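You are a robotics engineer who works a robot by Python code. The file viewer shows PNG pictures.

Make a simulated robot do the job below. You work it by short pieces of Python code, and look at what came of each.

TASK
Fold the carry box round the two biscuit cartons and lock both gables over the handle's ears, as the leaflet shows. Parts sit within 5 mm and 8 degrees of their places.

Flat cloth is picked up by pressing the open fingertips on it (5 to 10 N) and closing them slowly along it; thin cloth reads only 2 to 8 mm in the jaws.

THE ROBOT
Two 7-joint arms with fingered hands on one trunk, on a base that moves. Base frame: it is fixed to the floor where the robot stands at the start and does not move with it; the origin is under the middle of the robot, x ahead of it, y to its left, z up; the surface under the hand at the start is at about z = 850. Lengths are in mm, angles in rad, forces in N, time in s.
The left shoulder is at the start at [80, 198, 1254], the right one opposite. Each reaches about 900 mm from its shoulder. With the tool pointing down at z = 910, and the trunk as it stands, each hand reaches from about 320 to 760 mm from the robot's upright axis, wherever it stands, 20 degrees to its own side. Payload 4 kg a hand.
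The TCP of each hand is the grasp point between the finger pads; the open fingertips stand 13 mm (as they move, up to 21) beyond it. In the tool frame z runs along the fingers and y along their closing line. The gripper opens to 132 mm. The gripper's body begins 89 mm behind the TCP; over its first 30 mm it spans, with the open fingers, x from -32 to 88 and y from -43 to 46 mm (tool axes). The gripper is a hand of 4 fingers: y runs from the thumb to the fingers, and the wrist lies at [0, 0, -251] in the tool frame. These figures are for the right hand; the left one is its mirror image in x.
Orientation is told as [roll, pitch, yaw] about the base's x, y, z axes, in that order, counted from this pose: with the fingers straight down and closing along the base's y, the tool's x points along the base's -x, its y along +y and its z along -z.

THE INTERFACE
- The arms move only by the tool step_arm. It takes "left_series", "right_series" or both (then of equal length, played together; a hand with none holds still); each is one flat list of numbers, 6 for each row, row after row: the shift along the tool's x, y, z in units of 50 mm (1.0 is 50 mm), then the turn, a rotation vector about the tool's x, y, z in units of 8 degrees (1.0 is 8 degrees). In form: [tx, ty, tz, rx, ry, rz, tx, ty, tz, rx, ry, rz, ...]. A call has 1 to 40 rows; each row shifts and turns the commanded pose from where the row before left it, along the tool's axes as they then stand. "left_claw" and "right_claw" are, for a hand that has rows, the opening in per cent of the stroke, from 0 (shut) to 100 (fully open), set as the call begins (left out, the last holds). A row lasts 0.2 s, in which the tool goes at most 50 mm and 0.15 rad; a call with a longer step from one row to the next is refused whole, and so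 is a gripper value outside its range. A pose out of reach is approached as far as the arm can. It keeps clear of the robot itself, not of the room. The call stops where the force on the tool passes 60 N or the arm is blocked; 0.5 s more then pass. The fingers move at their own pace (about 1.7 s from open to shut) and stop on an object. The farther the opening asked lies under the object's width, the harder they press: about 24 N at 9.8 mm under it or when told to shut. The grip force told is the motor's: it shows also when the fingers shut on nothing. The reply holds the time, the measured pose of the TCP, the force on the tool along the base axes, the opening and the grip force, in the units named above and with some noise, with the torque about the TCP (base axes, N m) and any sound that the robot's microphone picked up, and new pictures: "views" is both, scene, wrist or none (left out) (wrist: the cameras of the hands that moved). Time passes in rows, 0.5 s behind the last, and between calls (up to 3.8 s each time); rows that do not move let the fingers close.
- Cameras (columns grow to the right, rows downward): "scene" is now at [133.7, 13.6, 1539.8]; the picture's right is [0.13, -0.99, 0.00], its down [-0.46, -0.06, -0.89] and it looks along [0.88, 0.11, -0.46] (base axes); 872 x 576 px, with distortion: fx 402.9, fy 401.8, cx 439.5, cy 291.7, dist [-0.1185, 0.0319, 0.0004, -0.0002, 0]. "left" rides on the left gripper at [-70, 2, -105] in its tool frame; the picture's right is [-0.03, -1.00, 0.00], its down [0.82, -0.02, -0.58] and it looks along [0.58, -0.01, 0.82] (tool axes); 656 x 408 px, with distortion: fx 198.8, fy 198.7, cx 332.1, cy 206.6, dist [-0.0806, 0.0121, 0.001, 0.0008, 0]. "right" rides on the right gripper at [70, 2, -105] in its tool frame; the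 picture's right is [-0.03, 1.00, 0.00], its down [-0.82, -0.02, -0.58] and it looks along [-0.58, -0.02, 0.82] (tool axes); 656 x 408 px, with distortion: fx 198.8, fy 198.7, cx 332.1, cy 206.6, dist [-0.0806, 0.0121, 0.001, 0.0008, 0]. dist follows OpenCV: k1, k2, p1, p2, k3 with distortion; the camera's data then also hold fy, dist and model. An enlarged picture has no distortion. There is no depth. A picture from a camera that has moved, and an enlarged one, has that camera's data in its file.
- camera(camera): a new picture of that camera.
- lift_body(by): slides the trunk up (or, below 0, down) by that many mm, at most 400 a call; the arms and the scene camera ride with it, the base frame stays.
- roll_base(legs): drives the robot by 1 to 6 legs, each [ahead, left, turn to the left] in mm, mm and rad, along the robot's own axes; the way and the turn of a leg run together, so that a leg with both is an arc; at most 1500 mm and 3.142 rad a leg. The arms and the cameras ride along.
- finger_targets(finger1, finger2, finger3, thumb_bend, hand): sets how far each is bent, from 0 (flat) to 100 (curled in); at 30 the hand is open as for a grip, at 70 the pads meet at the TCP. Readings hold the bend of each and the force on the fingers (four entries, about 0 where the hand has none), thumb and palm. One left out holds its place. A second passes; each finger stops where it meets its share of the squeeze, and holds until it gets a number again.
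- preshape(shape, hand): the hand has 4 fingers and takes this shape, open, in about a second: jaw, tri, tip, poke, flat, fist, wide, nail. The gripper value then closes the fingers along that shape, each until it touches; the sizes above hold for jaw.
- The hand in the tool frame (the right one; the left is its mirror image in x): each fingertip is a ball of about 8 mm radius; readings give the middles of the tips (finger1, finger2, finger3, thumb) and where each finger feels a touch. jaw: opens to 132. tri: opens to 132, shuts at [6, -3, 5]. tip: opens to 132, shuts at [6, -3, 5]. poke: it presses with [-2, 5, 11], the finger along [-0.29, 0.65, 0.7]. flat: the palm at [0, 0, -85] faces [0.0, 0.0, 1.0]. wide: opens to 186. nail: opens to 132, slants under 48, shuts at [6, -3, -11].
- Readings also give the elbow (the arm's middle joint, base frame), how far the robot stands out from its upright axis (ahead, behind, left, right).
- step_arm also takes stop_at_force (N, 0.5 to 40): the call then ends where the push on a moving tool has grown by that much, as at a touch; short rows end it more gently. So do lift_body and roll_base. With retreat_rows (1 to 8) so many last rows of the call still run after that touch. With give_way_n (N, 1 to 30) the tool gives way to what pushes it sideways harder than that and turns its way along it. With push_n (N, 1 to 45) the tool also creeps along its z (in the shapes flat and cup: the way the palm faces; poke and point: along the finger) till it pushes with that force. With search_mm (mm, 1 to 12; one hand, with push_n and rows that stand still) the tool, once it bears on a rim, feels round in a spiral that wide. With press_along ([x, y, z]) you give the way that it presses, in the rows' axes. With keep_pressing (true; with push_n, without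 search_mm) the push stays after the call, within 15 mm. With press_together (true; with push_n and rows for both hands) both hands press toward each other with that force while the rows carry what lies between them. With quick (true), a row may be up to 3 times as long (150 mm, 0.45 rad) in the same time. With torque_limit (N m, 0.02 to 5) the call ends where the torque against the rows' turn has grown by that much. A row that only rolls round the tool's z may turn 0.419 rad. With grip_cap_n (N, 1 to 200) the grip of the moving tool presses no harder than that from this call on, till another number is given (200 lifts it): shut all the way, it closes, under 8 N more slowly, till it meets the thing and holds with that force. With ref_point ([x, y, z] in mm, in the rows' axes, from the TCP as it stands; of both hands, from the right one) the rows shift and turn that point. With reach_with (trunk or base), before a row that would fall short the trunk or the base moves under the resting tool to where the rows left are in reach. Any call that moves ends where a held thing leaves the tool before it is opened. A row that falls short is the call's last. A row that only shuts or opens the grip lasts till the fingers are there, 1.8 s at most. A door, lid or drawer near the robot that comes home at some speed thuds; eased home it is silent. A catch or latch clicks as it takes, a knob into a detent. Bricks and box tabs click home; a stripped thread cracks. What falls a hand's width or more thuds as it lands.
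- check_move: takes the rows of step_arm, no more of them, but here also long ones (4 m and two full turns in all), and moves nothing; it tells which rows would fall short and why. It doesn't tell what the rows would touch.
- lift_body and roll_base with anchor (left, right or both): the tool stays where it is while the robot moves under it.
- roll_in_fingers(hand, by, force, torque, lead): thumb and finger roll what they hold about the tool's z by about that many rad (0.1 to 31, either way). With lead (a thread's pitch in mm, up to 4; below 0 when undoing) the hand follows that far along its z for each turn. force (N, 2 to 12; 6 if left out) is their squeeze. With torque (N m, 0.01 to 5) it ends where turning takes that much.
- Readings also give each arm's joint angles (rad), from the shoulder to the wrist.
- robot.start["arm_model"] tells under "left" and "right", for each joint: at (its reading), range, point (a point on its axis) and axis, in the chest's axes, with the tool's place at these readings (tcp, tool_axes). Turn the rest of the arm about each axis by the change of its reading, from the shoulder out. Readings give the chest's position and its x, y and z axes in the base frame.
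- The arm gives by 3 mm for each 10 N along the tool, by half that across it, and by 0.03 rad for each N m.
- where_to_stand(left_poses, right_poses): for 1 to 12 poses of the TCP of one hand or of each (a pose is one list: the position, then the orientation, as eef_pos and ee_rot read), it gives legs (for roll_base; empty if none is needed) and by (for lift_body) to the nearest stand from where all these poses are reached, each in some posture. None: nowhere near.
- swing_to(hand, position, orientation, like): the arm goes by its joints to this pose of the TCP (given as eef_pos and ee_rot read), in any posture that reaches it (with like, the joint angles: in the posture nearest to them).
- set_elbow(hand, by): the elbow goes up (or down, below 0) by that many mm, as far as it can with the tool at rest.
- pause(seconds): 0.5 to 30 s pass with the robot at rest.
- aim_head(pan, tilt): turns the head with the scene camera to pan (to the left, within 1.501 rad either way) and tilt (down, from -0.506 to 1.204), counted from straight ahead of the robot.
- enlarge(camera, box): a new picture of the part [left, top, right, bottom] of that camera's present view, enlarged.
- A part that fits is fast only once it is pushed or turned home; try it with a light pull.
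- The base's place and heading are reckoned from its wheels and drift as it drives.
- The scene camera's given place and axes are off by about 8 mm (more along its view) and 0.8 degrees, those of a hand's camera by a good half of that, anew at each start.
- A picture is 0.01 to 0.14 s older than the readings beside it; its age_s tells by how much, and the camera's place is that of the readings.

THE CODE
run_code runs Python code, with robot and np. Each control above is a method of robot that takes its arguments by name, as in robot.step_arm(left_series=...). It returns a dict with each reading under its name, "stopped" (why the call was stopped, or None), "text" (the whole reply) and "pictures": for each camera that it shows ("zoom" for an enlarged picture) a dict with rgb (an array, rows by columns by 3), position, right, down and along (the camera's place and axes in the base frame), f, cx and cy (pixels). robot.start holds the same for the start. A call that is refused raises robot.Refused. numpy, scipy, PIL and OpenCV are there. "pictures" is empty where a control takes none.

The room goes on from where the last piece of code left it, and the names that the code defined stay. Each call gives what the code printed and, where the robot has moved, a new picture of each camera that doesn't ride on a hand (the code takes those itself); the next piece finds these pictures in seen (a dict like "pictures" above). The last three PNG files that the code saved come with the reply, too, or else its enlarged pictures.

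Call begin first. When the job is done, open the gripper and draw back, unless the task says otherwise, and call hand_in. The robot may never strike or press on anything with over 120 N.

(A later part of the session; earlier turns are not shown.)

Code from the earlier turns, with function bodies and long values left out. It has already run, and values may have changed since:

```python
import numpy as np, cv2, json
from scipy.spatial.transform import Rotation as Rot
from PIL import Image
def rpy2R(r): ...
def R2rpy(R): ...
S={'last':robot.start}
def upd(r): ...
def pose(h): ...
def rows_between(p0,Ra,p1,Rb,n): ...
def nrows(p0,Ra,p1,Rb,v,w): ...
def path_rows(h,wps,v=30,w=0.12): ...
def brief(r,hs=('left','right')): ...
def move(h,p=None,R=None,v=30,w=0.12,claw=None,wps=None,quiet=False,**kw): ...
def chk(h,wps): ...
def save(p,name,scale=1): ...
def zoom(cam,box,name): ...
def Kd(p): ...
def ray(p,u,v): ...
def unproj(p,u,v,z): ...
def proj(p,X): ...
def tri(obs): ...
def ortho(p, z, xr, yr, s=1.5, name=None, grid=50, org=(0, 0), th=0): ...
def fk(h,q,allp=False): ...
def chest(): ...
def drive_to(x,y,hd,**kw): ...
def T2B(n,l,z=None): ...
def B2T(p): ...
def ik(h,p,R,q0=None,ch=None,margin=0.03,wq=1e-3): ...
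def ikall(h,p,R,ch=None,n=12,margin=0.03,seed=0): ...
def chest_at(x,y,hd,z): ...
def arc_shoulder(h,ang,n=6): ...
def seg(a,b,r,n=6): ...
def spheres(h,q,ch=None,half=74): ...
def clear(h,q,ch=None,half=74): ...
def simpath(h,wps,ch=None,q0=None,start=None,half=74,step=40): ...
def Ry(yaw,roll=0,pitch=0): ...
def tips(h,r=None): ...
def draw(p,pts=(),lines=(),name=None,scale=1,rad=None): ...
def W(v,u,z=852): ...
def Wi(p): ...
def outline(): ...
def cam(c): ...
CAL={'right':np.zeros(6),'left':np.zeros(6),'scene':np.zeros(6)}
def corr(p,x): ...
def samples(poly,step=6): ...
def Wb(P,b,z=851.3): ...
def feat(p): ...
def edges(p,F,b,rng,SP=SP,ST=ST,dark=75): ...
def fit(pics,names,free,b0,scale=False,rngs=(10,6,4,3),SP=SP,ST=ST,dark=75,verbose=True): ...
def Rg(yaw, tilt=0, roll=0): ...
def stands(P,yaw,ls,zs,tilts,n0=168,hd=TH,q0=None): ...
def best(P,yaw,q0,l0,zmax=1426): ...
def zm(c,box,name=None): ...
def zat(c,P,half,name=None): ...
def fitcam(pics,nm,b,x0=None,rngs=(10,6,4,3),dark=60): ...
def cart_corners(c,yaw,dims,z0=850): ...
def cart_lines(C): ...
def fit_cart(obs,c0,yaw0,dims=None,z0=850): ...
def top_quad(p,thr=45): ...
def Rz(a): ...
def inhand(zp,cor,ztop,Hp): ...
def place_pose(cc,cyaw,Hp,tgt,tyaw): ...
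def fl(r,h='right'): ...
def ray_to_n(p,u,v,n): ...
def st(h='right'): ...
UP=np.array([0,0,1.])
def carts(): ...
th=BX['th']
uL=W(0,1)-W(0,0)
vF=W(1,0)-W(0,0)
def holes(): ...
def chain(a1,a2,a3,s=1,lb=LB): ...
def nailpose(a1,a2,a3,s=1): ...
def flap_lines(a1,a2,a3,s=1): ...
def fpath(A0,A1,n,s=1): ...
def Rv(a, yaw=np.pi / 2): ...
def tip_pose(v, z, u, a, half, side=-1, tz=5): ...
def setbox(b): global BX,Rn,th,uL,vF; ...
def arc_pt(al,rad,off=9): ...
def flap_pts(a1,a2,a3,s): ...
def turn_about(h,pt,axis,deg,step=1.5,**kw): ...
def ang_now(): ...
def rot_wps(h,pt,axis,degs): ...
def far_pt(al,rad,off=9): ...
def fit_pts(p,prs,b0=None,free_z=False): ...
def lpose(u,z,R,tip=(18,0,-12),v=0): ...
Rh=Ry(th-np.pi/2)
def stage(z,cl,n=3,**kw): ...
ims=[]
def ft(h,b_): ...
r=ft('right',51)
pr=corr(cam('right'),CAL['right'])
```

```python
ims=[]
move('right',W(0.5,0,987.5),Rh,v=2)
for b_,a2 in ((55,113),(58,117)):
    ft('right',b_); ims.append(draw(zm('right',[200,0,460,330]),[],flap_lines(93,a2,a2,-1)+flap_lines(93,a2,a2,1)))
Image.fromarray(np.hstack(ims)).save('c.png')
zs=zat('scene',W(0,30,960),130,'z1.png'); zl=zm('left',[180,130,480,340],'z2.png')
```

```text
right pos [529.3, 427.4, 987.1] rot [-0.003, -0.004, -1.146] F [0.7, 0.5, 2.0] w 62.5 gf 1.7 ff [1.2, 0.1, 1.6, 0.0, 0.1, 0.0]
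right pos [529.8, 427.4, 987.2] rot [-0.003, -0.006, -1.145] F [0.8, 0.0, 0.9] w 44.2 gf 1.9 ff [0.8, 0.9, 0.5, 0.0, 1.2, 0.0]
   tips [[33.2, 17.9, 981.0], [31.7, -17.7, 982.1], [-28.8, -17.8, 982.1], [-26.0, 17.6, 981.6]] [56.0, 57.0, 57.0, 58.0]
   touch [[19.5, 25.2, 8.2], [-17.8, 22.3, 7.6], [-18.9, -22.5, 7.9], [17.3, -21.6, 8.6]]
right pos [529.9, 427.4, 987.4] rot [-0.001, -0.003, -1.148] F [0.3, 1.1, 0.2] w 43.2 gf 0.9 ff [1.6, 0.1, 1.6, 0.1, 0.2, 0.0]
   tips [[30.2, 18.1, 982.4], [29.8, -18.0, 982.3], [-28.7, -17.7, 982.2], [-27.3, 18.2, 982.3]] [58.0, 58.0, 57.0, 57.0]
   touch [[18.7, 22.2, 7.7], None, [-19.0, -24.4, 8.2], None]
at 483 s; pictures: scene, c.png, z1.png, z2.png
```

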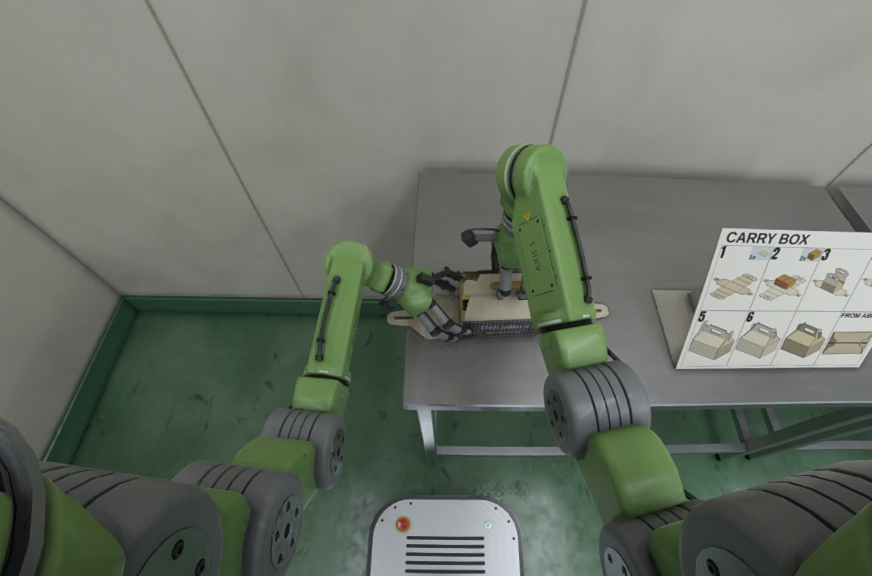

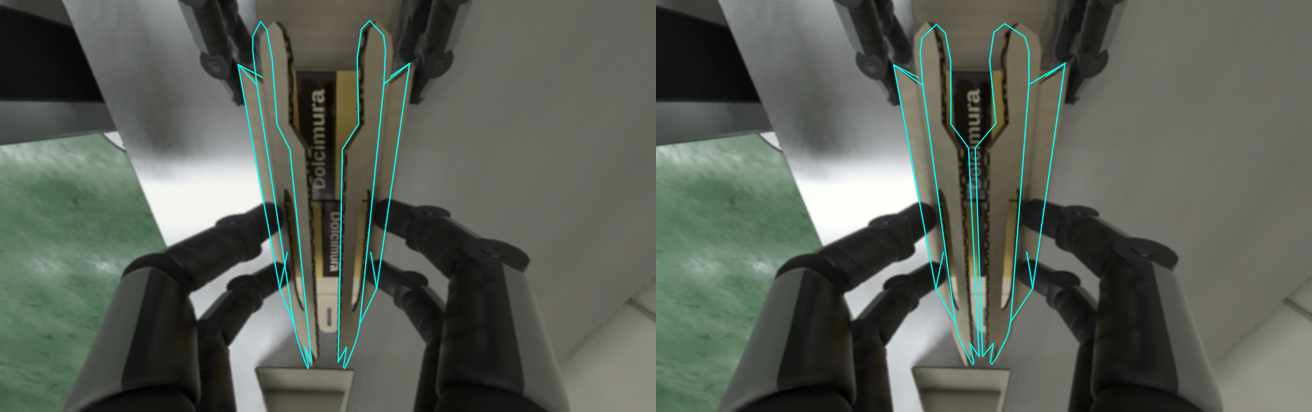

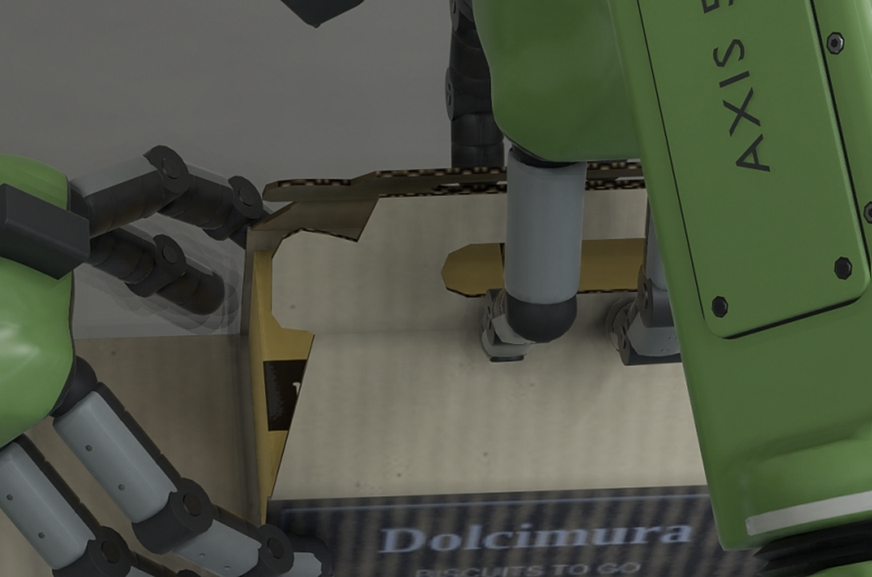

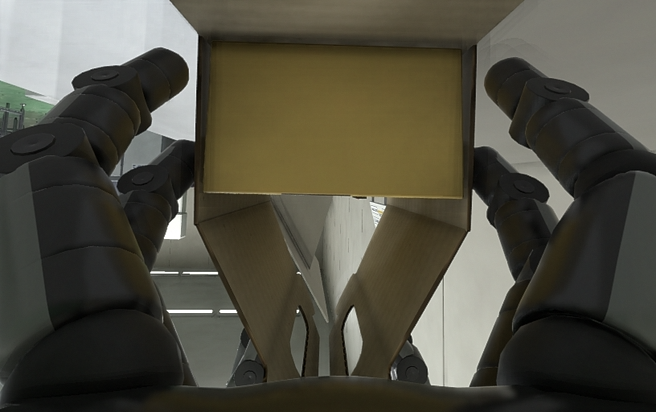

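```python
ims=[]
for z,b_ in ((984,61),(979,64)):
    move('right',W(0.5,0,z),Rh,v=2)
    ft('right',b_); ims.append(zm('right',[230,0,430,330])['rgb'])
Image.fromarray(np.hstack(ims)).save('c.png')
zs=zat('scene',W(0,30,960),130,'z1.png'); zl=zm('left',[180,130,480,340],'z2.png')
```

```text
right pos [526.8, 426.3, 984.5] rot [0.0, 0.004, -1.148] F [0.4, -0.4, 2.3] w 42.0 gf 2.2 ff [1.8, 0.1, 1.6, 0.0, 0.0, 0.0]
right pos [527.8, 426.5, 983.3] rot [-0.002, 0.005, -1.146] F [-1.5, -0.4, 0.6] w 31.9 gf 4.5 ff [2.5, 1.5, 1.3, 0.0, 3.6, 0.0]
   tips [[24.7, 18.4, 977.2], [23.9, -18.1, 976.9], [-23.7, -18.3, 977.3], [-21.6, 18.2, 977.4]] [60.0, 60.0, 60.0, 62.0]
   touch [[19.3, 19.6, 8.8], [-18.6, 17.7, 8.3], [-19.2, -17.8, 8.0], [17.5, -16.8, 8.6]]
right pos [528.7, 427.0, 981.0] rot [0.008, -0.003, -1.144] F [-2.0, -0.5, 5.5] w 30.0 gf 4.3 ff [2.5, 1.4, 1.3, 0.1, 4.0, 0.0]
right pos [528.5, 426.4, 980.2] rot [0.006, -0.003, -1.144] F [-1.0, -1.1, 1.1] w 23.0 gf 6.6 ff [3.4, 2.9, 1.6, 0.0, 5.9, 0.0]
   tips [[22.5, 18.0, 974.8], [21.6, -17.9, 973.8], [-18.7, -18.2, 973.9], [-15.7, 17.5, 974.8]] [62.0, 62.0, 63.0, 65.0]
   touch [[20.0, 15.8, 8.0], [-18.1, 14.6, 7.4], [-19.6, -11.8, 8.3], [18.5, -11.2, 7.3]]
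at 487 s; pictures: scene, c.png, z1.png, z2.png
```

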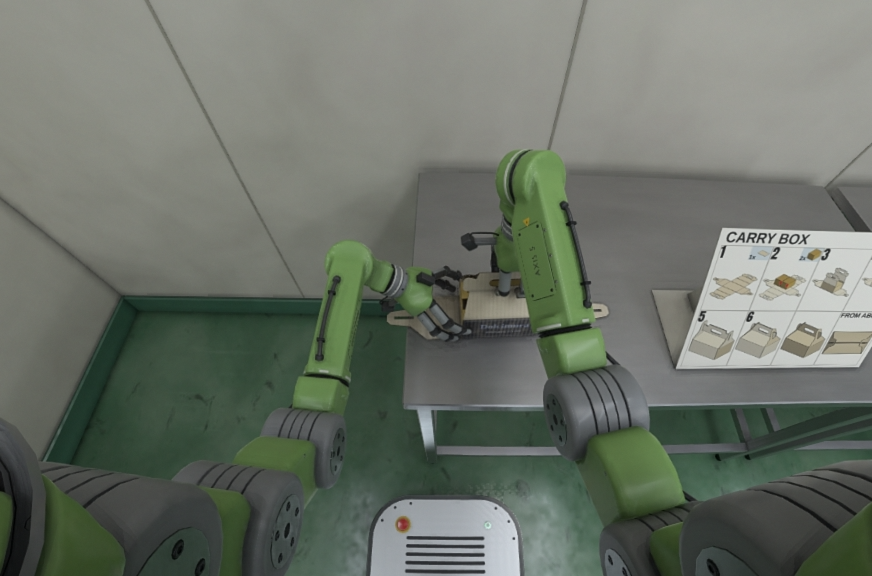

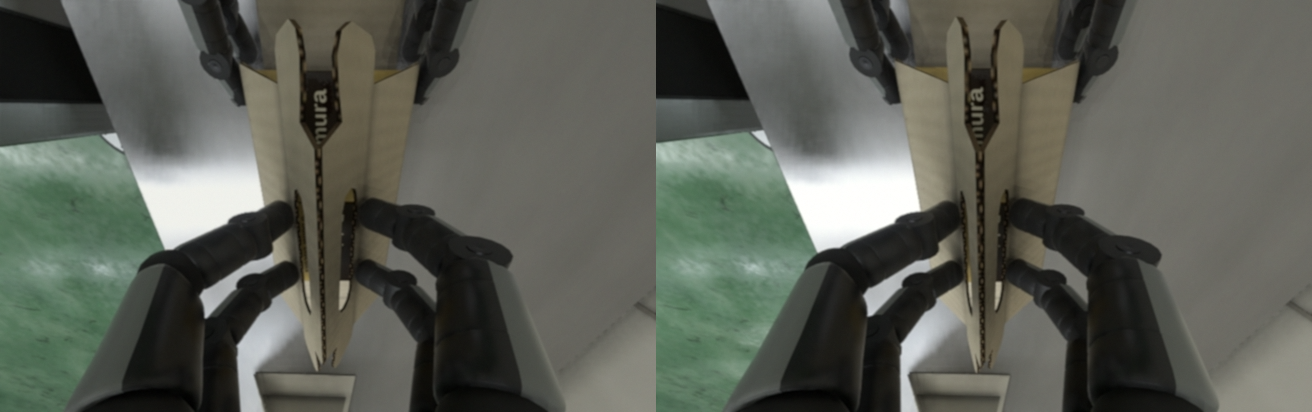

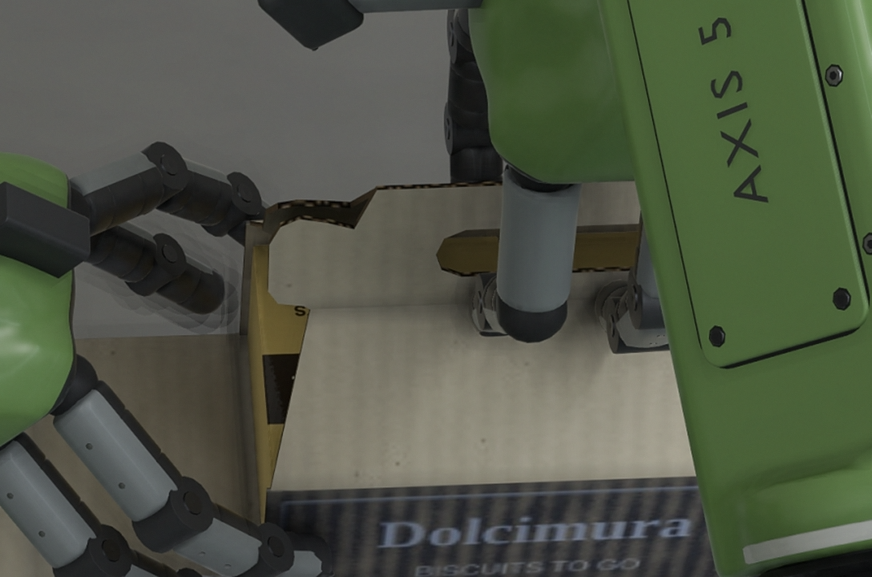

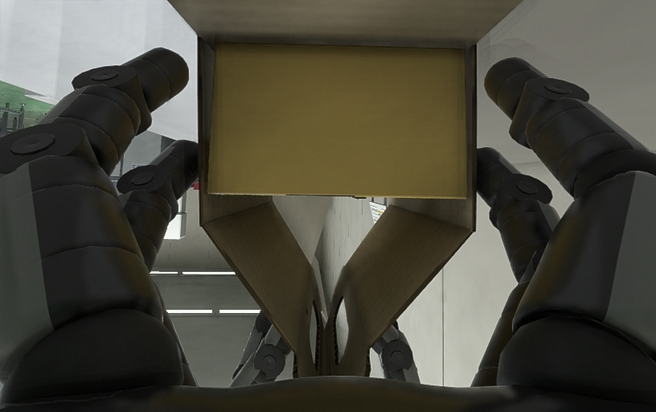

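```python
ims=[]
for z,b_ in ((975,67),(970,70)):
    move('right',W(-1.2,0,z),Rh,v=2)
    ft('right',b_); ims.append(zm('right',[230,0,430,330])['rgb'])
Image.fromarray(np.hstack(ims)).save('c.png')
zs=zat('scene',W(0,30,960),130,'z1.png'); zl=zm('left',[180,130,480,340],'z2.png')
```

```text
right pos [526.8, 425.3, 977.8] rot [0.002, -0.003, -1.149] F [-0.5, -0.3, 5.6] w 20.1 gf 6.3 ff [2.8, 3.1, 1.0, 0.0, 5.2, 0.1]
right pos [526.7, 425.5, 977.1] rot [-0.001, -0.001, -1.151] F [-3.0, -1.5, 4.4] w 17.6 gf 5.9 ff [2.1, 2.9, 2.1, 0.0, 4.5, 0.0]
   tips [[18.0, 17.8, 970.0], [18.6, -18.3, 968.8], [-14.3, -18.5, 970.6], [-14.1, 18.4, 971.6]] [62.0, 62.0, 67.0, 68.0]
   touch [[19.2, 14.4, 7.9], [-17.9, 13.3, 9.0], [-18.7, -6.9, 7.1], [19.2, -5.9, 5.9]]
right pos [527.1, 427.6, 972.8] rot [0.007, 0.003, -1.154] F [-0.1, -1.1, 10.2] w 18.5 gf 4.8 ff [2.2, 3.3, 4.8, 0.1, 1.0, 0.1]
right pos [527.4, 425.5, 969.6] rot [0.005, 0.005, -1.148] F [-2.1, -1.8, 4.9] w 10.2 gf 6.3 ff [2.6, 3.2, 0.0, 0.1, 5.9, 0.0]
   tips [[15.6, 17.5, 962.4], [15.3, -18.8, 963.3], [-14.4, -18.8, 964.5], [-8.6, 17.9, 964.0]] [64.0, 65.0, 67.0, 70.0]
   touch [[22.4, 15.8, 15.4], [-15.4, 14.8, 16.1], None, [18.5, -4.1, 8.8]]
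at 491 s; pictures: scene, c.png, z1.png, z2.png
```

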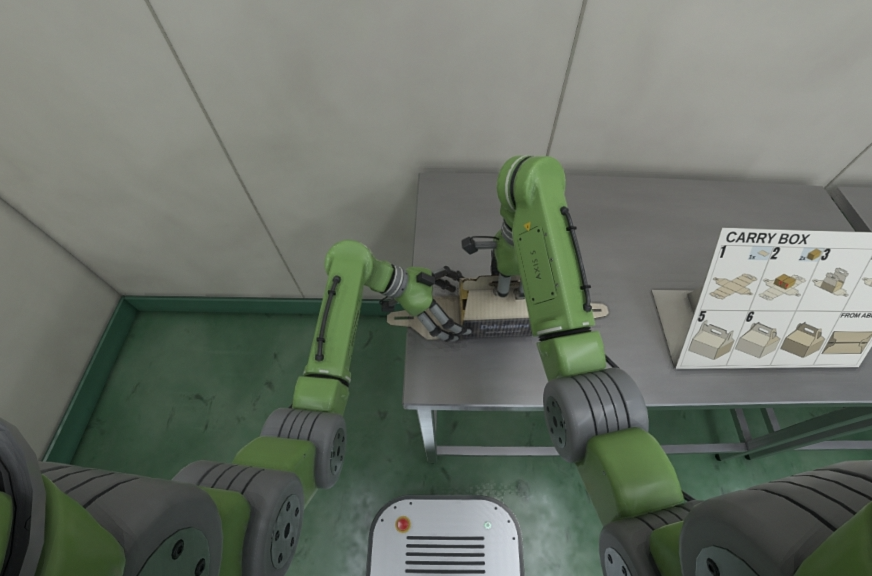

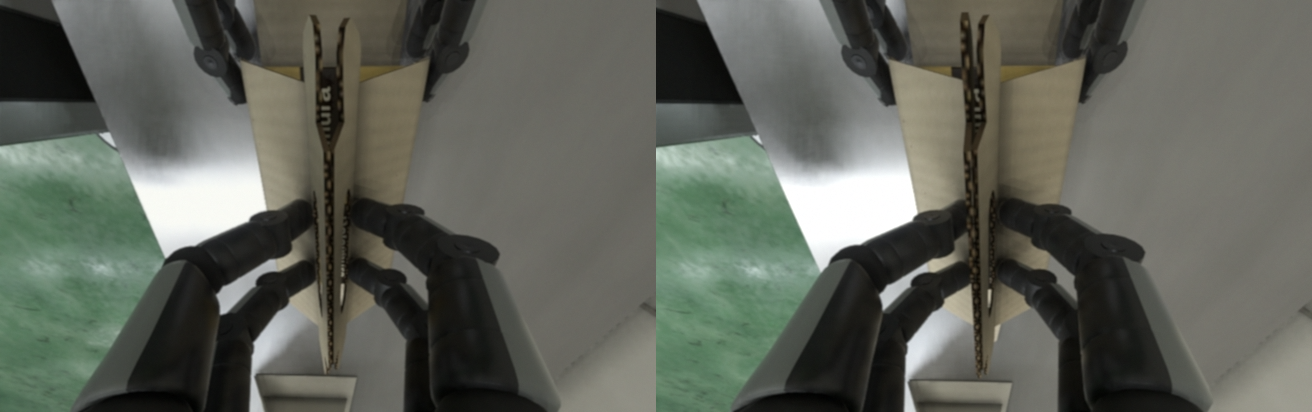

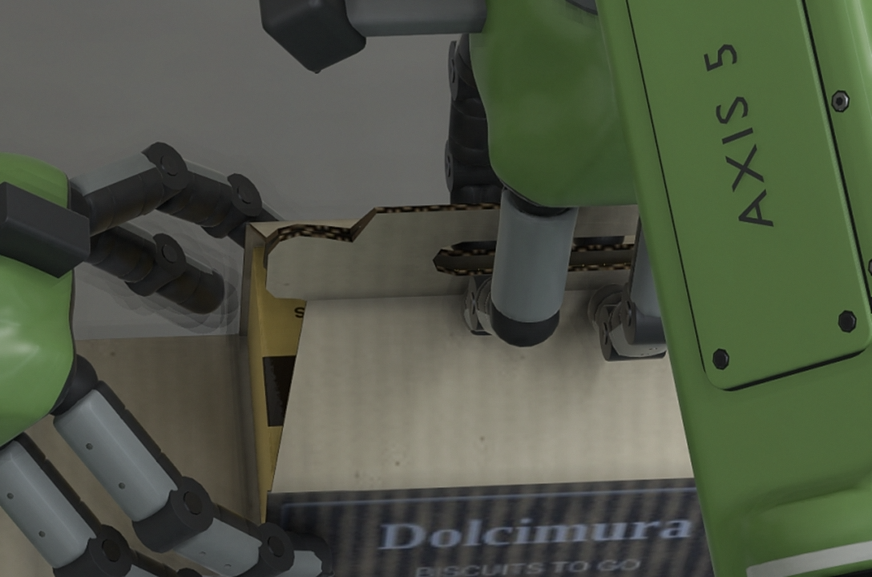

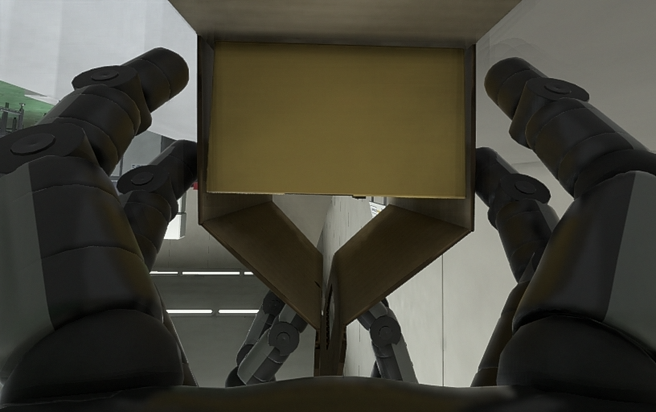

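```python
p,R=pose('right')
r=move('right',p+UP*2.5,R,v=1.5,grip_cap_n=16)
ims=[]
r=ft('right',73); ims.append(zm('right',[230,0,430,330])['rgb'])
r=upd(robot.pause(seconds=1.5)); brief(r); print(np.round([Wi(t) for t in tips('right')],1).tolist(),r.get('right_touch'))
ims.append(zm('left',[180,130,480,340])['rgb'])
Image.fromarray(np.hstack(ims)).save('c.png')
```

```text
right pos [527.0, 425.8, 970.6] rot [0.003, 0.006, -1.148] F [-1.1, -1.0, 2.5] w 11.2 gf 5.4 ff [2.3, 2.5, 0.1, 0.1, 6.0, 0.0]
right pos [527.1, 426.7, 969.1] rot [0.001, 0.003, -1.15] F [-0.9, -0.2, -0.3] w 0.6 gf 9.9 ff [4.7, 5.0, 2.8, 0.0, 7.0, 0.0]
   tips [[14.4, 18.9, 961.6], [14.3, -16.7, 962.9], [-2.9, -17.8, 968.9], [0.9, 17.5, 968.5]] [65.0, 65.0, 74.0, 74.0]
   touch [[19.0, 10.1, 5.7], [-18.0, 9.1, 6.2], [-21.9, 2.4, 6.2], [18.1, 5.4, 3.5]]
left pos [495.6, 508.1, 887.3] rot [0.006, 0.856, 1.978] F [-0.7, 0.3, 0.1] w 100.3 gf 0.1 ff [0.0, 1.3, 1.5, 0.0, 0.0, 0.0]
right pos [527.2, 426.8, 969.1] rot [0.0, 0.003, -1.15] F [-0.7, -0.9, 0.4] w 0.2 gf 9.4 ff [5.1, 4.5, 2.9, 0.0, 6.6, 0.1]
[[14.6, 19.0, 961.6], [14.4, -16.6, 962.8], [-2.8, -17.7, 968.9], [1.7, 17.9, 967.3]] [[18.6, 10.7, 7.0], [-17.4, 9.3, 5.5], [-20.4, 3.5, 5.4], [17.2, 6.2, 2.6]]
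at 495 s; pictures: scene, c.png
```

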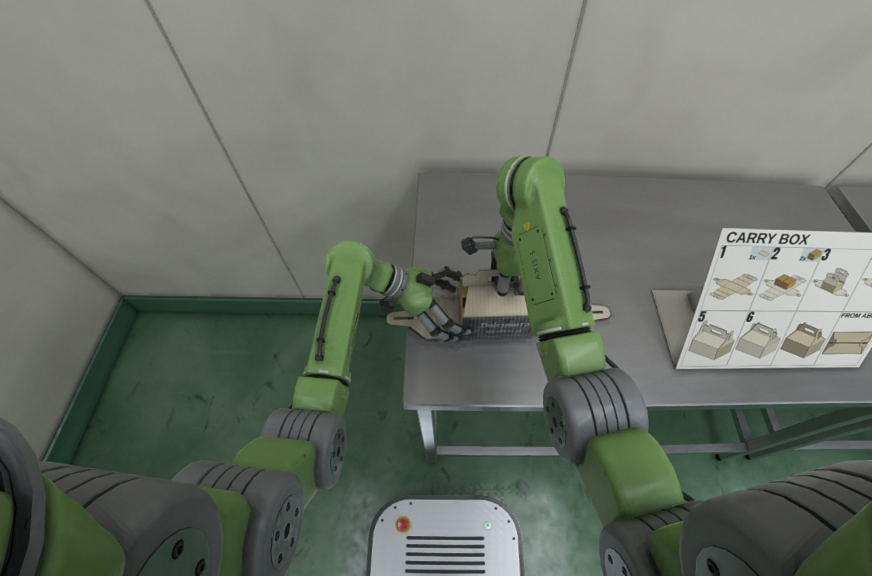

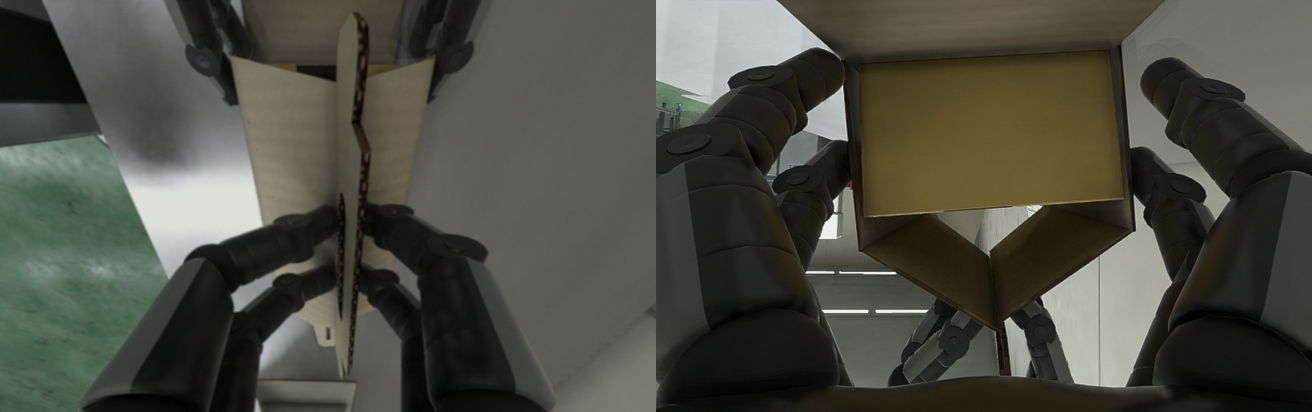

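```python
def ft2(h,**kw):
    r=upd(robot.finger_targets(hand=h,**kw)); brief(r,(h,))
    print('   tips',np.round([Wi(t) for t in tips(h)],1).tolist(),r[h+'_bend']); print('   touch',r.get(h+'_touch')); return r
ims=[]
ft2('right',finger3=69,thumb_bend=69); ims.append(zm('left',[180,130,480,340])['rgb'])
ft2('right',finger1=70,finger2=70); ims.append(zm('left',[180,130,480,340])['rgb'])
Image.fromarray(np.hstack(ims)).save('c.png')
zm('right',[230,0,430,330],'z1.png');
```

```text
right pos [526.0, 425.8, 969.6] rot [0.0, 0.005, -1.15] F [-0.6, -0.4, 0.2] w 6.0 gf 6.0 ff [3.4, 1.8, 1.1, 0.1, 4.2, 0.0]
   tips [[15.3, 18.4, 962.3], [13.9, -17.0, 962.9], [-8.3, -18.2, 965.5], [-4.7, 17.1, 966.2]] [63.0, 64.0, 71.0, 71.0]
   touch [[18.7, 13.5, 11.4], [-17.5, 11.7, 5.8], [-23.9, -4.0, 11.9], [17.2, 1.8, 4.0]]
right pos [526.4, 424.7, 970.1] rot [-0.002, 0.003, -1.15] F [0.5, -0.3, -0.2] w 2.8 gf 8.0 ff [6.7, 2.6, 1.6, 0.1, 6.1, 0.1]
   tips [[12.5, 17.5, 962.8], [11.1, -19.5, 963.1], [-9.4, -18.7, 965.9], [-6.0, 17.5, 966.6]] [66.0, 66.0, 71.0, 71.0]
   touch [[19.0, 9.6, 9.8], [-18.4, 7.0, 6.9], [-22.1, -5.3, 13.2], [17.1, 1.0, 3.6]]
at 498 s; pictures: scene, c.png, z1.png
```

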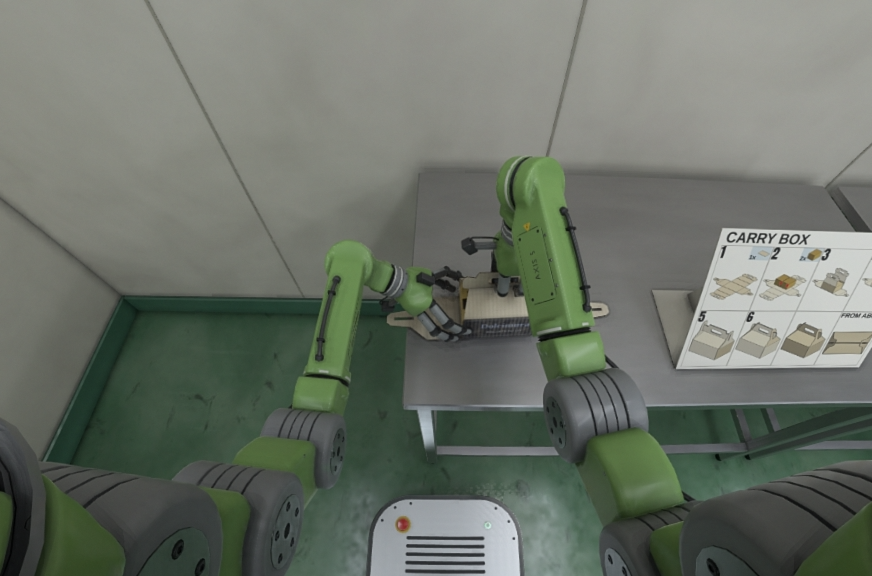

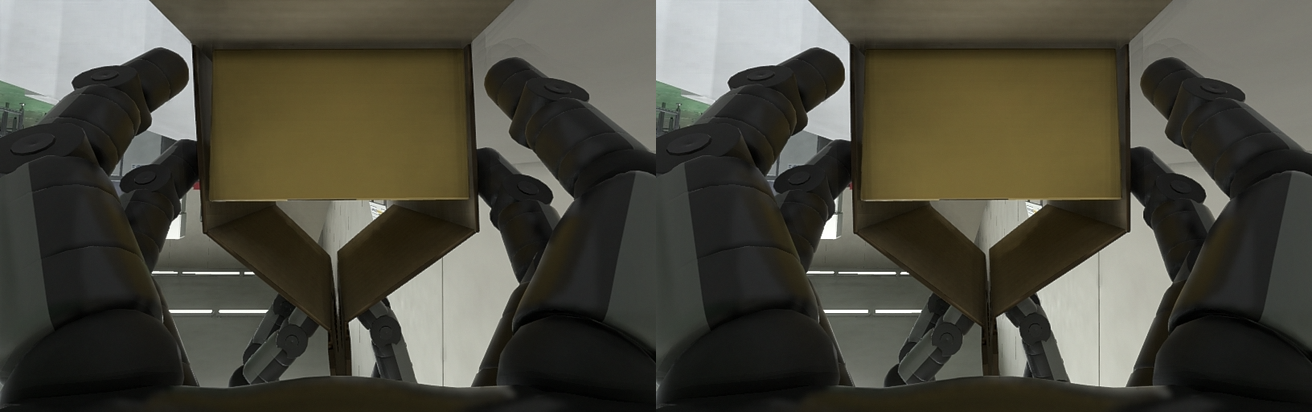

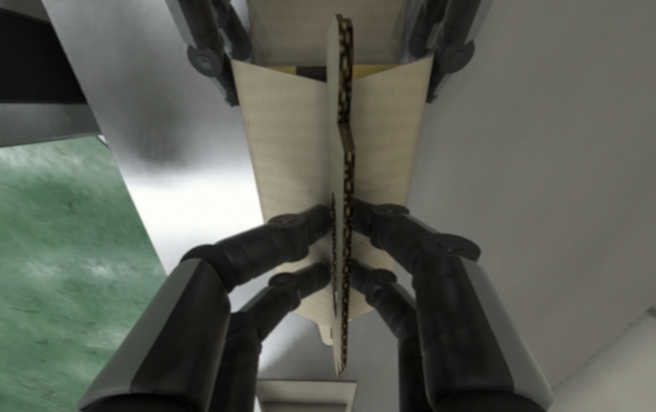

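```python
r=upd(robot.step_arm(right_series=[0]*6*10,right_claw=0,grip_cap_n=12)); brief(r); print(np.round([Wi(t) for t in tips('right')],1).tolist(),r.get('right_touch'),r['right_mean force'],r['right_bend'])
Image.fromarray(np.hstack([zm('right',[230,0,430,330])['rgb'],zm('left',[180,130,480,340])['rgb']])).save('c.png')
```

```text
left pos [495.6, 508.2, 887.3] rot [0.005, 0.854, 1.981] F [-0.6, 0.4, -0.6] w 100.9 gf 0.1 ff [0.0, 0.8, 0.6, 0.1, 0.0, 0.0]
right pos [526.7, 424.8, 970.4] rot [0.001, 0.003, -1.152] F [0.4, -0.2, -0.3] w 0.0 gf 11.6 ff [12.1, 12.2, 9.5, 0.0, 9.4, 0.0]
[[8.1, 17.6, 964.0], [8.2, -19.2, 964.6], [-7.5, -19.6, 966.6], [-5.7, 17.7, 966.4]] [[18.9, 5.4, 6.8], [-17.9, 5.8, 7.6], [-19.1, -0.6, 5.9], [18.5, 1.4, 4.3]] [0.33, 0.24, -0.03] [68.0, 69.0, 71.0, 72.0]
at 500 s; pictures: scene, c.png
```

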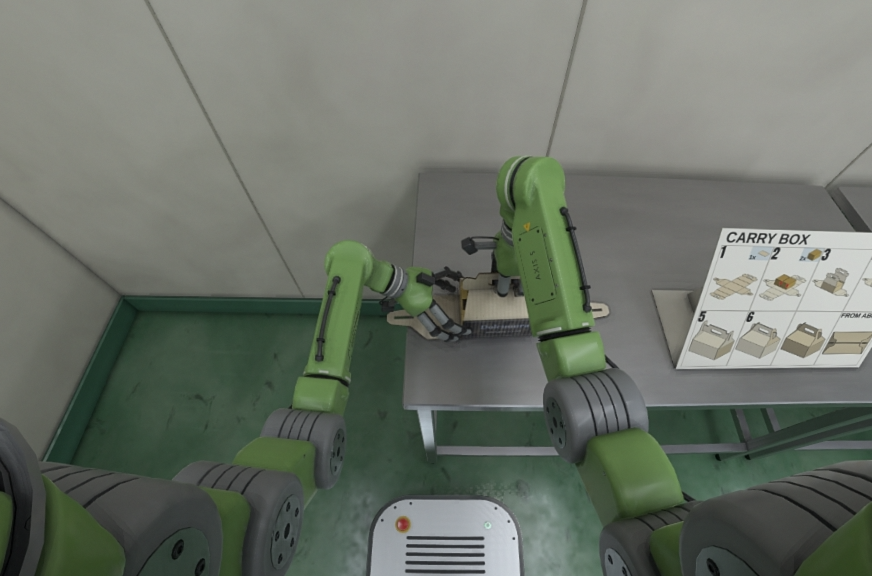

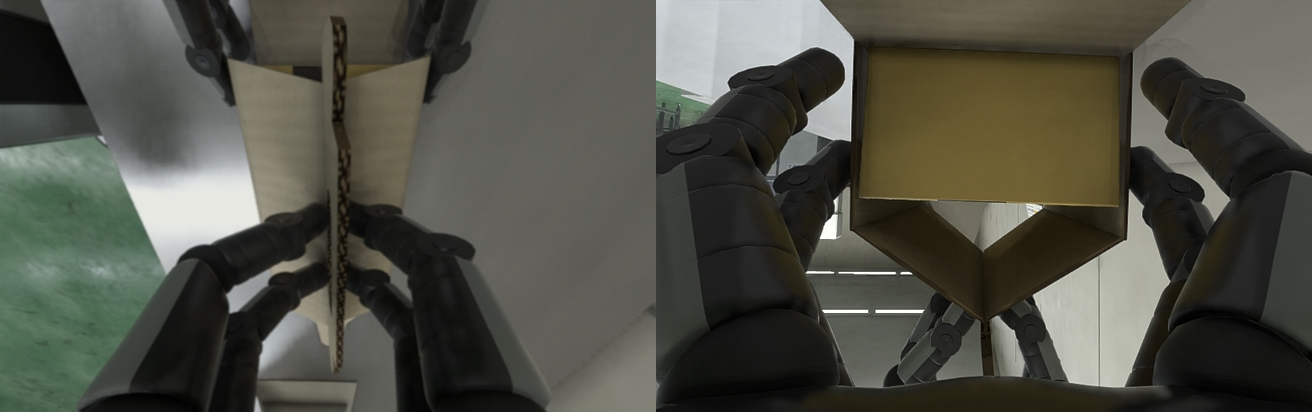

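```python
r=upd(robot.step_arm(left_series=[0]*6*3,left_claw=71,grip_cap_n=200)); brief(r)
p,R=pose('left')
r=move('left',wps=[(p+uL*40+UP*20,R),(W(0,190,935),Rg(th+np.pi/2,0.85))],v=12,stop_at_force=4)
r=upd(robot.preshape(shape='jaw',hand='left'))
r=upd(robot.pause(seconds=1.5)); brief(r); print(r['right_mean force'],r['right_torque'])
zl=zat('left',W(0,86,915),150,'z1.png'); pl=corr(cam('left'),CAL['left']); save(pl,'c.png',1.5)
```

```text
left pos [495.7, 508.1, 887.2] rot [0.004, 0.854, 1.979] F [-0.6, 0.4, 0.4] w 131.4 gf 0.0 ff [0.0, 0.0, 0.0, 0.0, 0.0, 0.0]
right pos [526.7, 424.8, 970.5] rot [0.0, 0.005, -1.15] F [-0.2, -0.2, 0.4] w 0.0 gf 12.4 ff [10.2, 10.3, 9.6, 0.0, 9.1, 0.0]
left pos [448.0, 598.5, 934.7] rot [0.004, 0.847, 1.998] F [0.0, 0.0, -0.8] w 131.4 gf 0.0 ff [0.0, 0.0, 0.0, 0.1, 0.0, 0.0]
left pos [448.1, 598.6, 934.7] rot [0.004, 0.847, 1.998] F [-0.5, -0.3, 1.0] w 131.4 gf 0.0 ff [0.0, 0.0, 0.0, 0.0, 0.0, 0.1]
right pos [526.6, 425.0, 970.6] rot [0.0, 0.003, -1.15] F [-0.5, -0.1, 0.2] w 0.0 gf 12.3 ff [10.2, 9.9, 10.6, 0.0, 9.3, 0.0]
[0.2, -0.11, -0.25] [-0.01, -0.02, 0.02]
at 510 s; pictures: scene, z1.png, c.png
```

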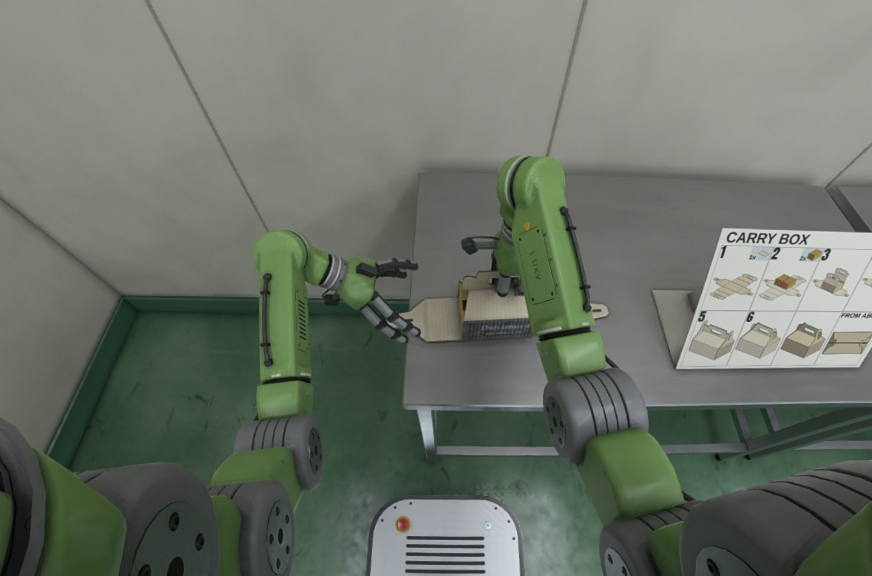

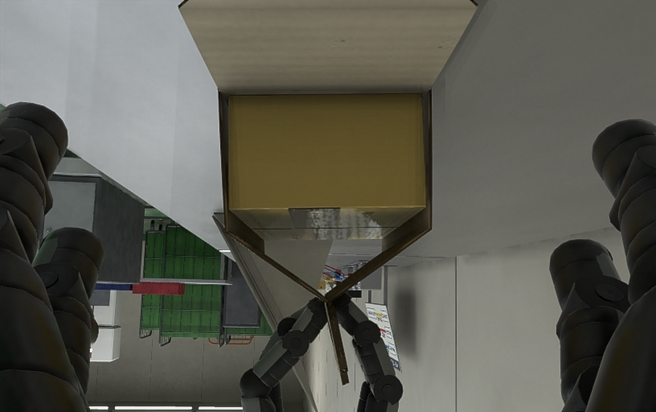

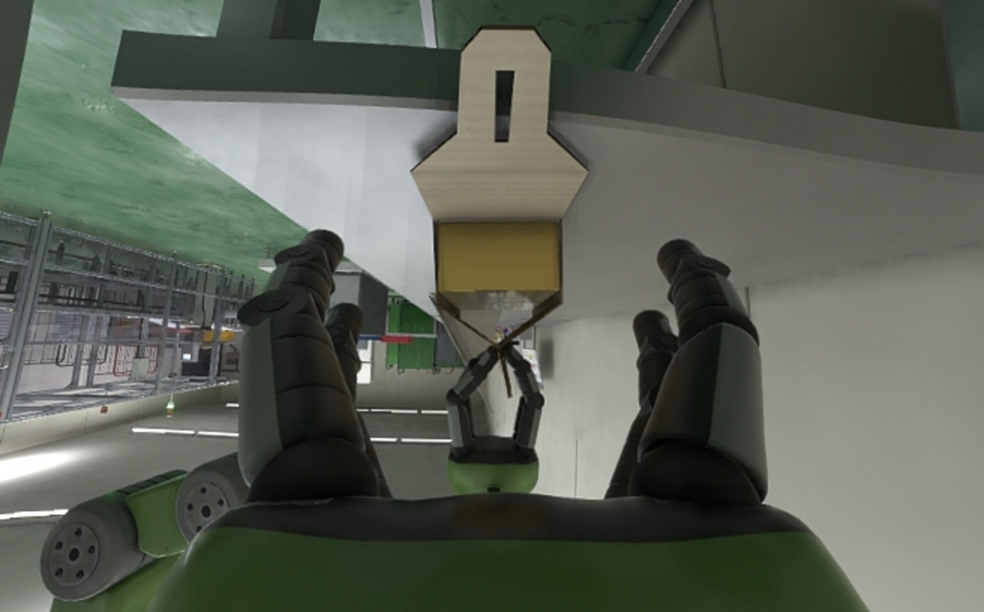

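```python
def roll_right(deg,dv=0,dz=0,step=1.0):
    p,R=pose('right'); c=tips('right').mean(0); Q=Rot.from_rotvec(-np.radians(deg)*uL).as_matrix()
    n=max(2,int(abs(deg)/step),int(np.hypot(dv,dz)/1.0))
    wp=[]
    for i in range(1,n+1):
        Qi=Rot.from_rotvec(-np.radians(deg*i/n)*uL).as_matrix(); wp.append((c+Qi@(p-c)+(vF*dv+UP*dz)*i/n,Qi@R))
    r=move('right',wps=wp,v=5,quiet=True); r=upd(robot.pause(seconds=1)); brief(r,('right',)); print('  mean F',r['right_mean force'],r['right_torque'],np.round([Wi(t) for t in tips('right')],1).tolist()); return r
def endview(name=None,half=110,z=925,sc=1.5):
    zl=zat('left',W(0,80,z),half); im=cv2.resize(zl['rgb'][::-1,::-1],None,fx=sc,fy=sc,interpolation=cv2.INTER_CUBIC)
    if name: Image.fromarray(im).save(name)
    return zl
roll_right(8,dz=-1)
zl=endview('z1.png',130); zm('right',[230,0,430,330],'z2.png');
```

```text
right pos [525.8, 424.8, 969.2] rot [0.136, 0.004, -1.152] F [-0.3, 0.3, 0.9] w 0.0 gf 12.5 ff [10.0, 10.0, 10.8, 0.1, 9.5, 0.0]
  mean F [0.1, 0.39, -0.31] [-0.09, 0.02, -0.01] [[9.0, 17.2, 964.0], [9.1, -19.1, 963.3], [-5.3, -19.5, 965.8], [-5.3, 18.2, 966.3]]
at 513 s; pictures: scene, z1.png, z2.png
```

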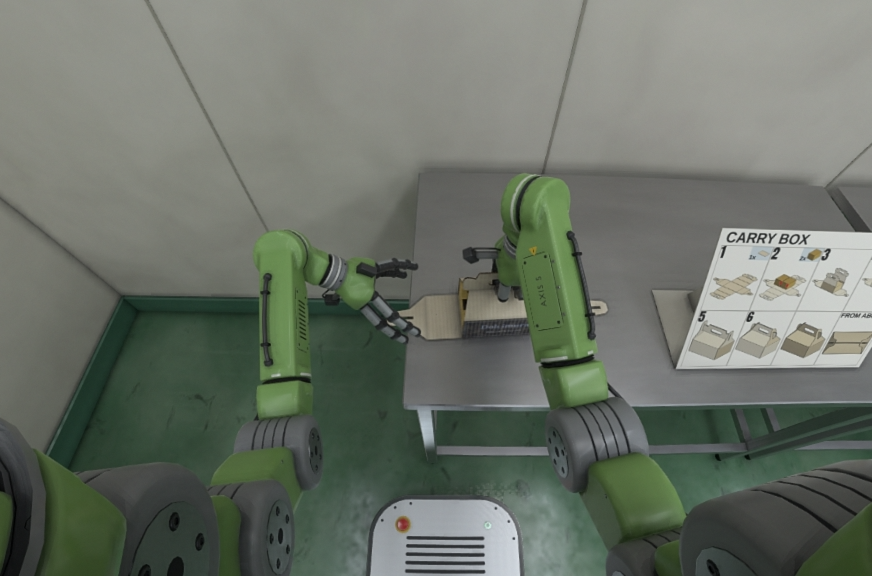

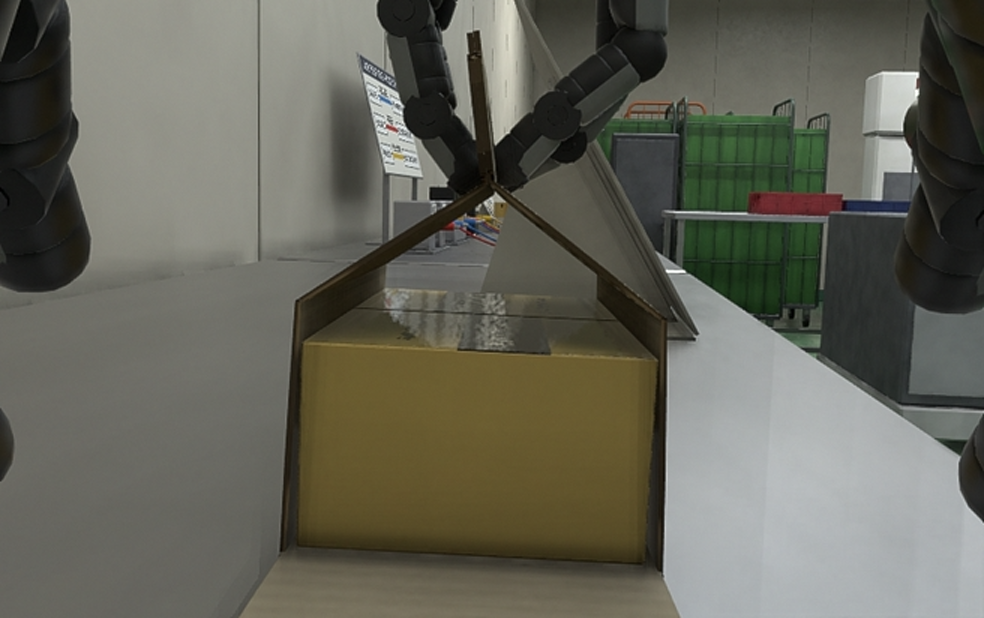

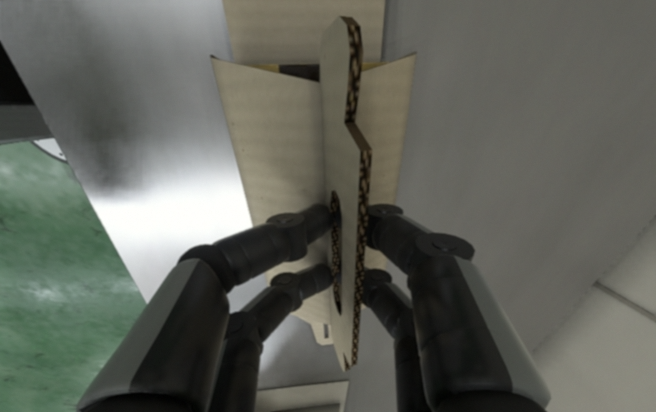

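```python
def on_u(p,uv,u0):
    o,w=ray(p,*uv); t=(W(0,u0)-o)@uL/(w@uL); return Wi(o+w*t)[[0,2]]
def unflip(uv,sc=1.5,Wd=656,H=412): return (Wd-1-((uv[0]+0.5)/sc-0.5),H-1-((uv[1]+0.5)/sc-0.5))
def section(zl,d):
    U={'bf':85.6,'bn':85.6,'wf':85.6,'wn':85.6,'ridge':73,'earb':85,'eart':80,'top':55.4,'cf':81.3,'cn':81.3,'cbf':81.3,'cbn':81.3}
    o={k:on_u(zl,unflip(uv),U[k]) for k,uv in d.items()}
    print({k:v.round(1).tolist() for k,v in o.items()})
    m=(o['bf']+o['bn'])/2; e=o['bf']-o['bn']; wd=np.linalg.norm(e); e/=wd; n=np.array([-e[1],e[0]])
    print('base width %.1f roll %.1f deg (far side up)'%(wd,np.degrees(np.arcsin(e[1]))),{k:(round(float((v-m)@e),1),round(float((v-m)@n),1)) for k,v in o.items()})
    return o
o=section(zl,{'bf':(280,551),'bn':(664,573),'wf':(295,300),'wn':(667,319),'ridge':(492,184),'top':(474,32),'cbf':(297,546),'cbn':(645,563),'cf':(303,343),'cn':(658,360)})
```

```text
{'bf': [55.6, 855.5], 'bn': [-50.4, 852.7], 'wf': [51.4, 925.5], 'wn': [-47.9, 923.1], 'ridge': [-0.3, 957.7], 'top': [6.4, 1001.8], 'cbf': [51.9, 855.3], 'cbn': [-45.8, 853.5], 'cf': [50.2, 913.2], 'cn': [-46.8, 911.2]}
base width 106.0 roll 1.5 deg (far side up) {'bf': (53.0, -0.0), 'bn': (-53.0, -0.0), 'wf': (50.7, 70.0), 'wn': (-48.7, 70.3), 'ridge': (-0.1, 103.6), 'top': (7.8, 147.5), 'cbf': (49.3, -0.1), 'cbn': (-48.4, 0.7), 'cf': (49.2, 57.7), 'cn': (-47.9, 58.3)}
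at 513 s; pictures: none, as the robot has not moved
```

```python
roll_right(0,dz=-3)
zl=endview('z1.png',130)
```

```text
right pos [527.3, 425.1, 966.4] rot [0.136, 0.003, -1.152] F [0.3, 1.3, 2.0] w 0.0 gf 11.9 ff [10.1, 10.8, 12.5, 0.0, 9.4, 0.0]
  mean F [0.42, 0.73, 1.42] [-0.16, -0.01, 0.0] [[10.5, 16.9, 961.2], [10.6, -19.4, 960.5], [-4.6, -19.5, 964.1], [-3.8, 17.8, 963.5]]
at 516 s; pictures: scene, z1.png
```

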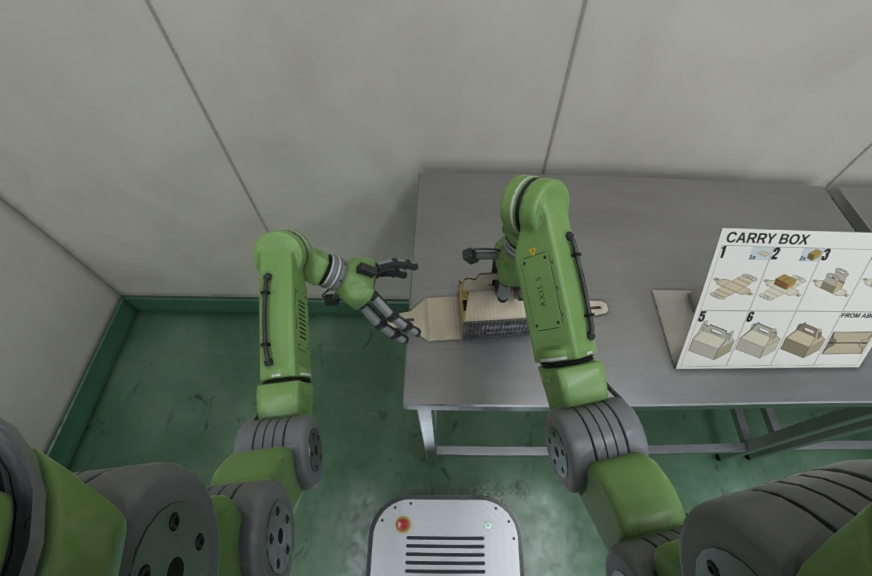

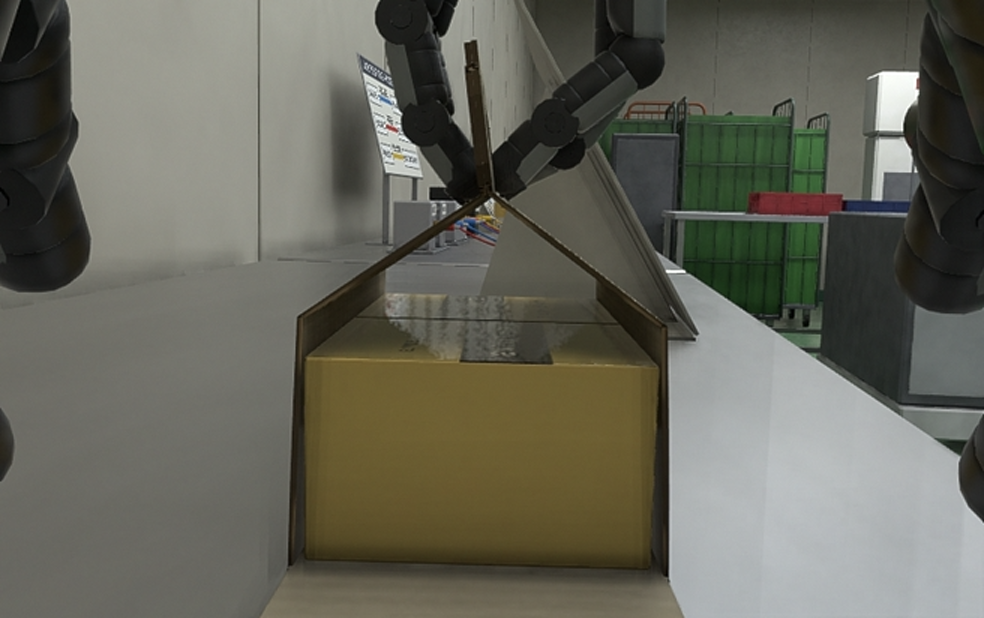

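```python
def adj_right(roll=0,pitch=0,dv=0,du=0,dz=0,yaw=0,step=1.0):
    # roll>0: top toward the robot; pitch>0: left end up
    p,R=pose('right'); c=tips('right').mean(0)
    n=max(2,int(max(abs(roll),abs(pitch),abs(yaw))/step),int(np.linalg.norm([dv,du,dz])/1.0))
    rv=np.radians(-roll*uL+pitch*vF+yaw*UP); wp=[]
    for i in range(1,n+1):
        Qi=Rot.from_rotvec(rv*i/n).as_matrix(); wp.append((c+Qi@(p-c)+(vF*dv+uL*du+UP*dz)*i/n,Qi@R))
    r=move('right',wps=wp,v=5,quiet=True)
    if r['stopped']: print(r['stopped'])
    r=upd(robot.pause(seconds=1.5)); M=np.array([vF,uL,UP])
    print('R',Wi(pose('right')[0]),r['right_ee_rot'],'w',r['right_gripper_width'],'F(v,u,z)',M@r['right_mean force'],'T',M@r['right_torque'],np.round([Wi(t) for t in tips('right')],1).tolist()); return r
adj_right(roll=0,pitch=-1.0,dz=-1.2)
ims=[endview(None,130)['rgb'][::-1,::-1]]
adj_right(roll=8,dz=-0.5)
ims.append(endview(None,130)['rgb'][::-1,::-1])
Image.fromarray(np.hstack(ims)).save('c.png')
```

```text
R [ -3.48  -0.13 967.1 ] [0.134, -0.014, -1.149] w 0.0 F(v,u,z) [ 0.75 -0.77  3.57] T [-0.07 -0.   -0.02] [[8.2, 17.5, 961.6], [8.4, -18.8, 961.5], [-6.8, -18.9, 965.1], [-5.0, 18.4, 963.4]]
R [ -3.19   0.28 965.8 ] [0.273, -0.019, -1.151] w 1.1 F(v,u,z) [ 0.55 -0.08  4.11] T [-0.03  0.08  0.01] [[9.2, 17.9, 961.9], [9.4, -18.4, 962.0], [-6.2, -18.5, 963.5], [-4.1, 18.1, 963.4]]
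at 522 s; pictures: scene, c.png
```

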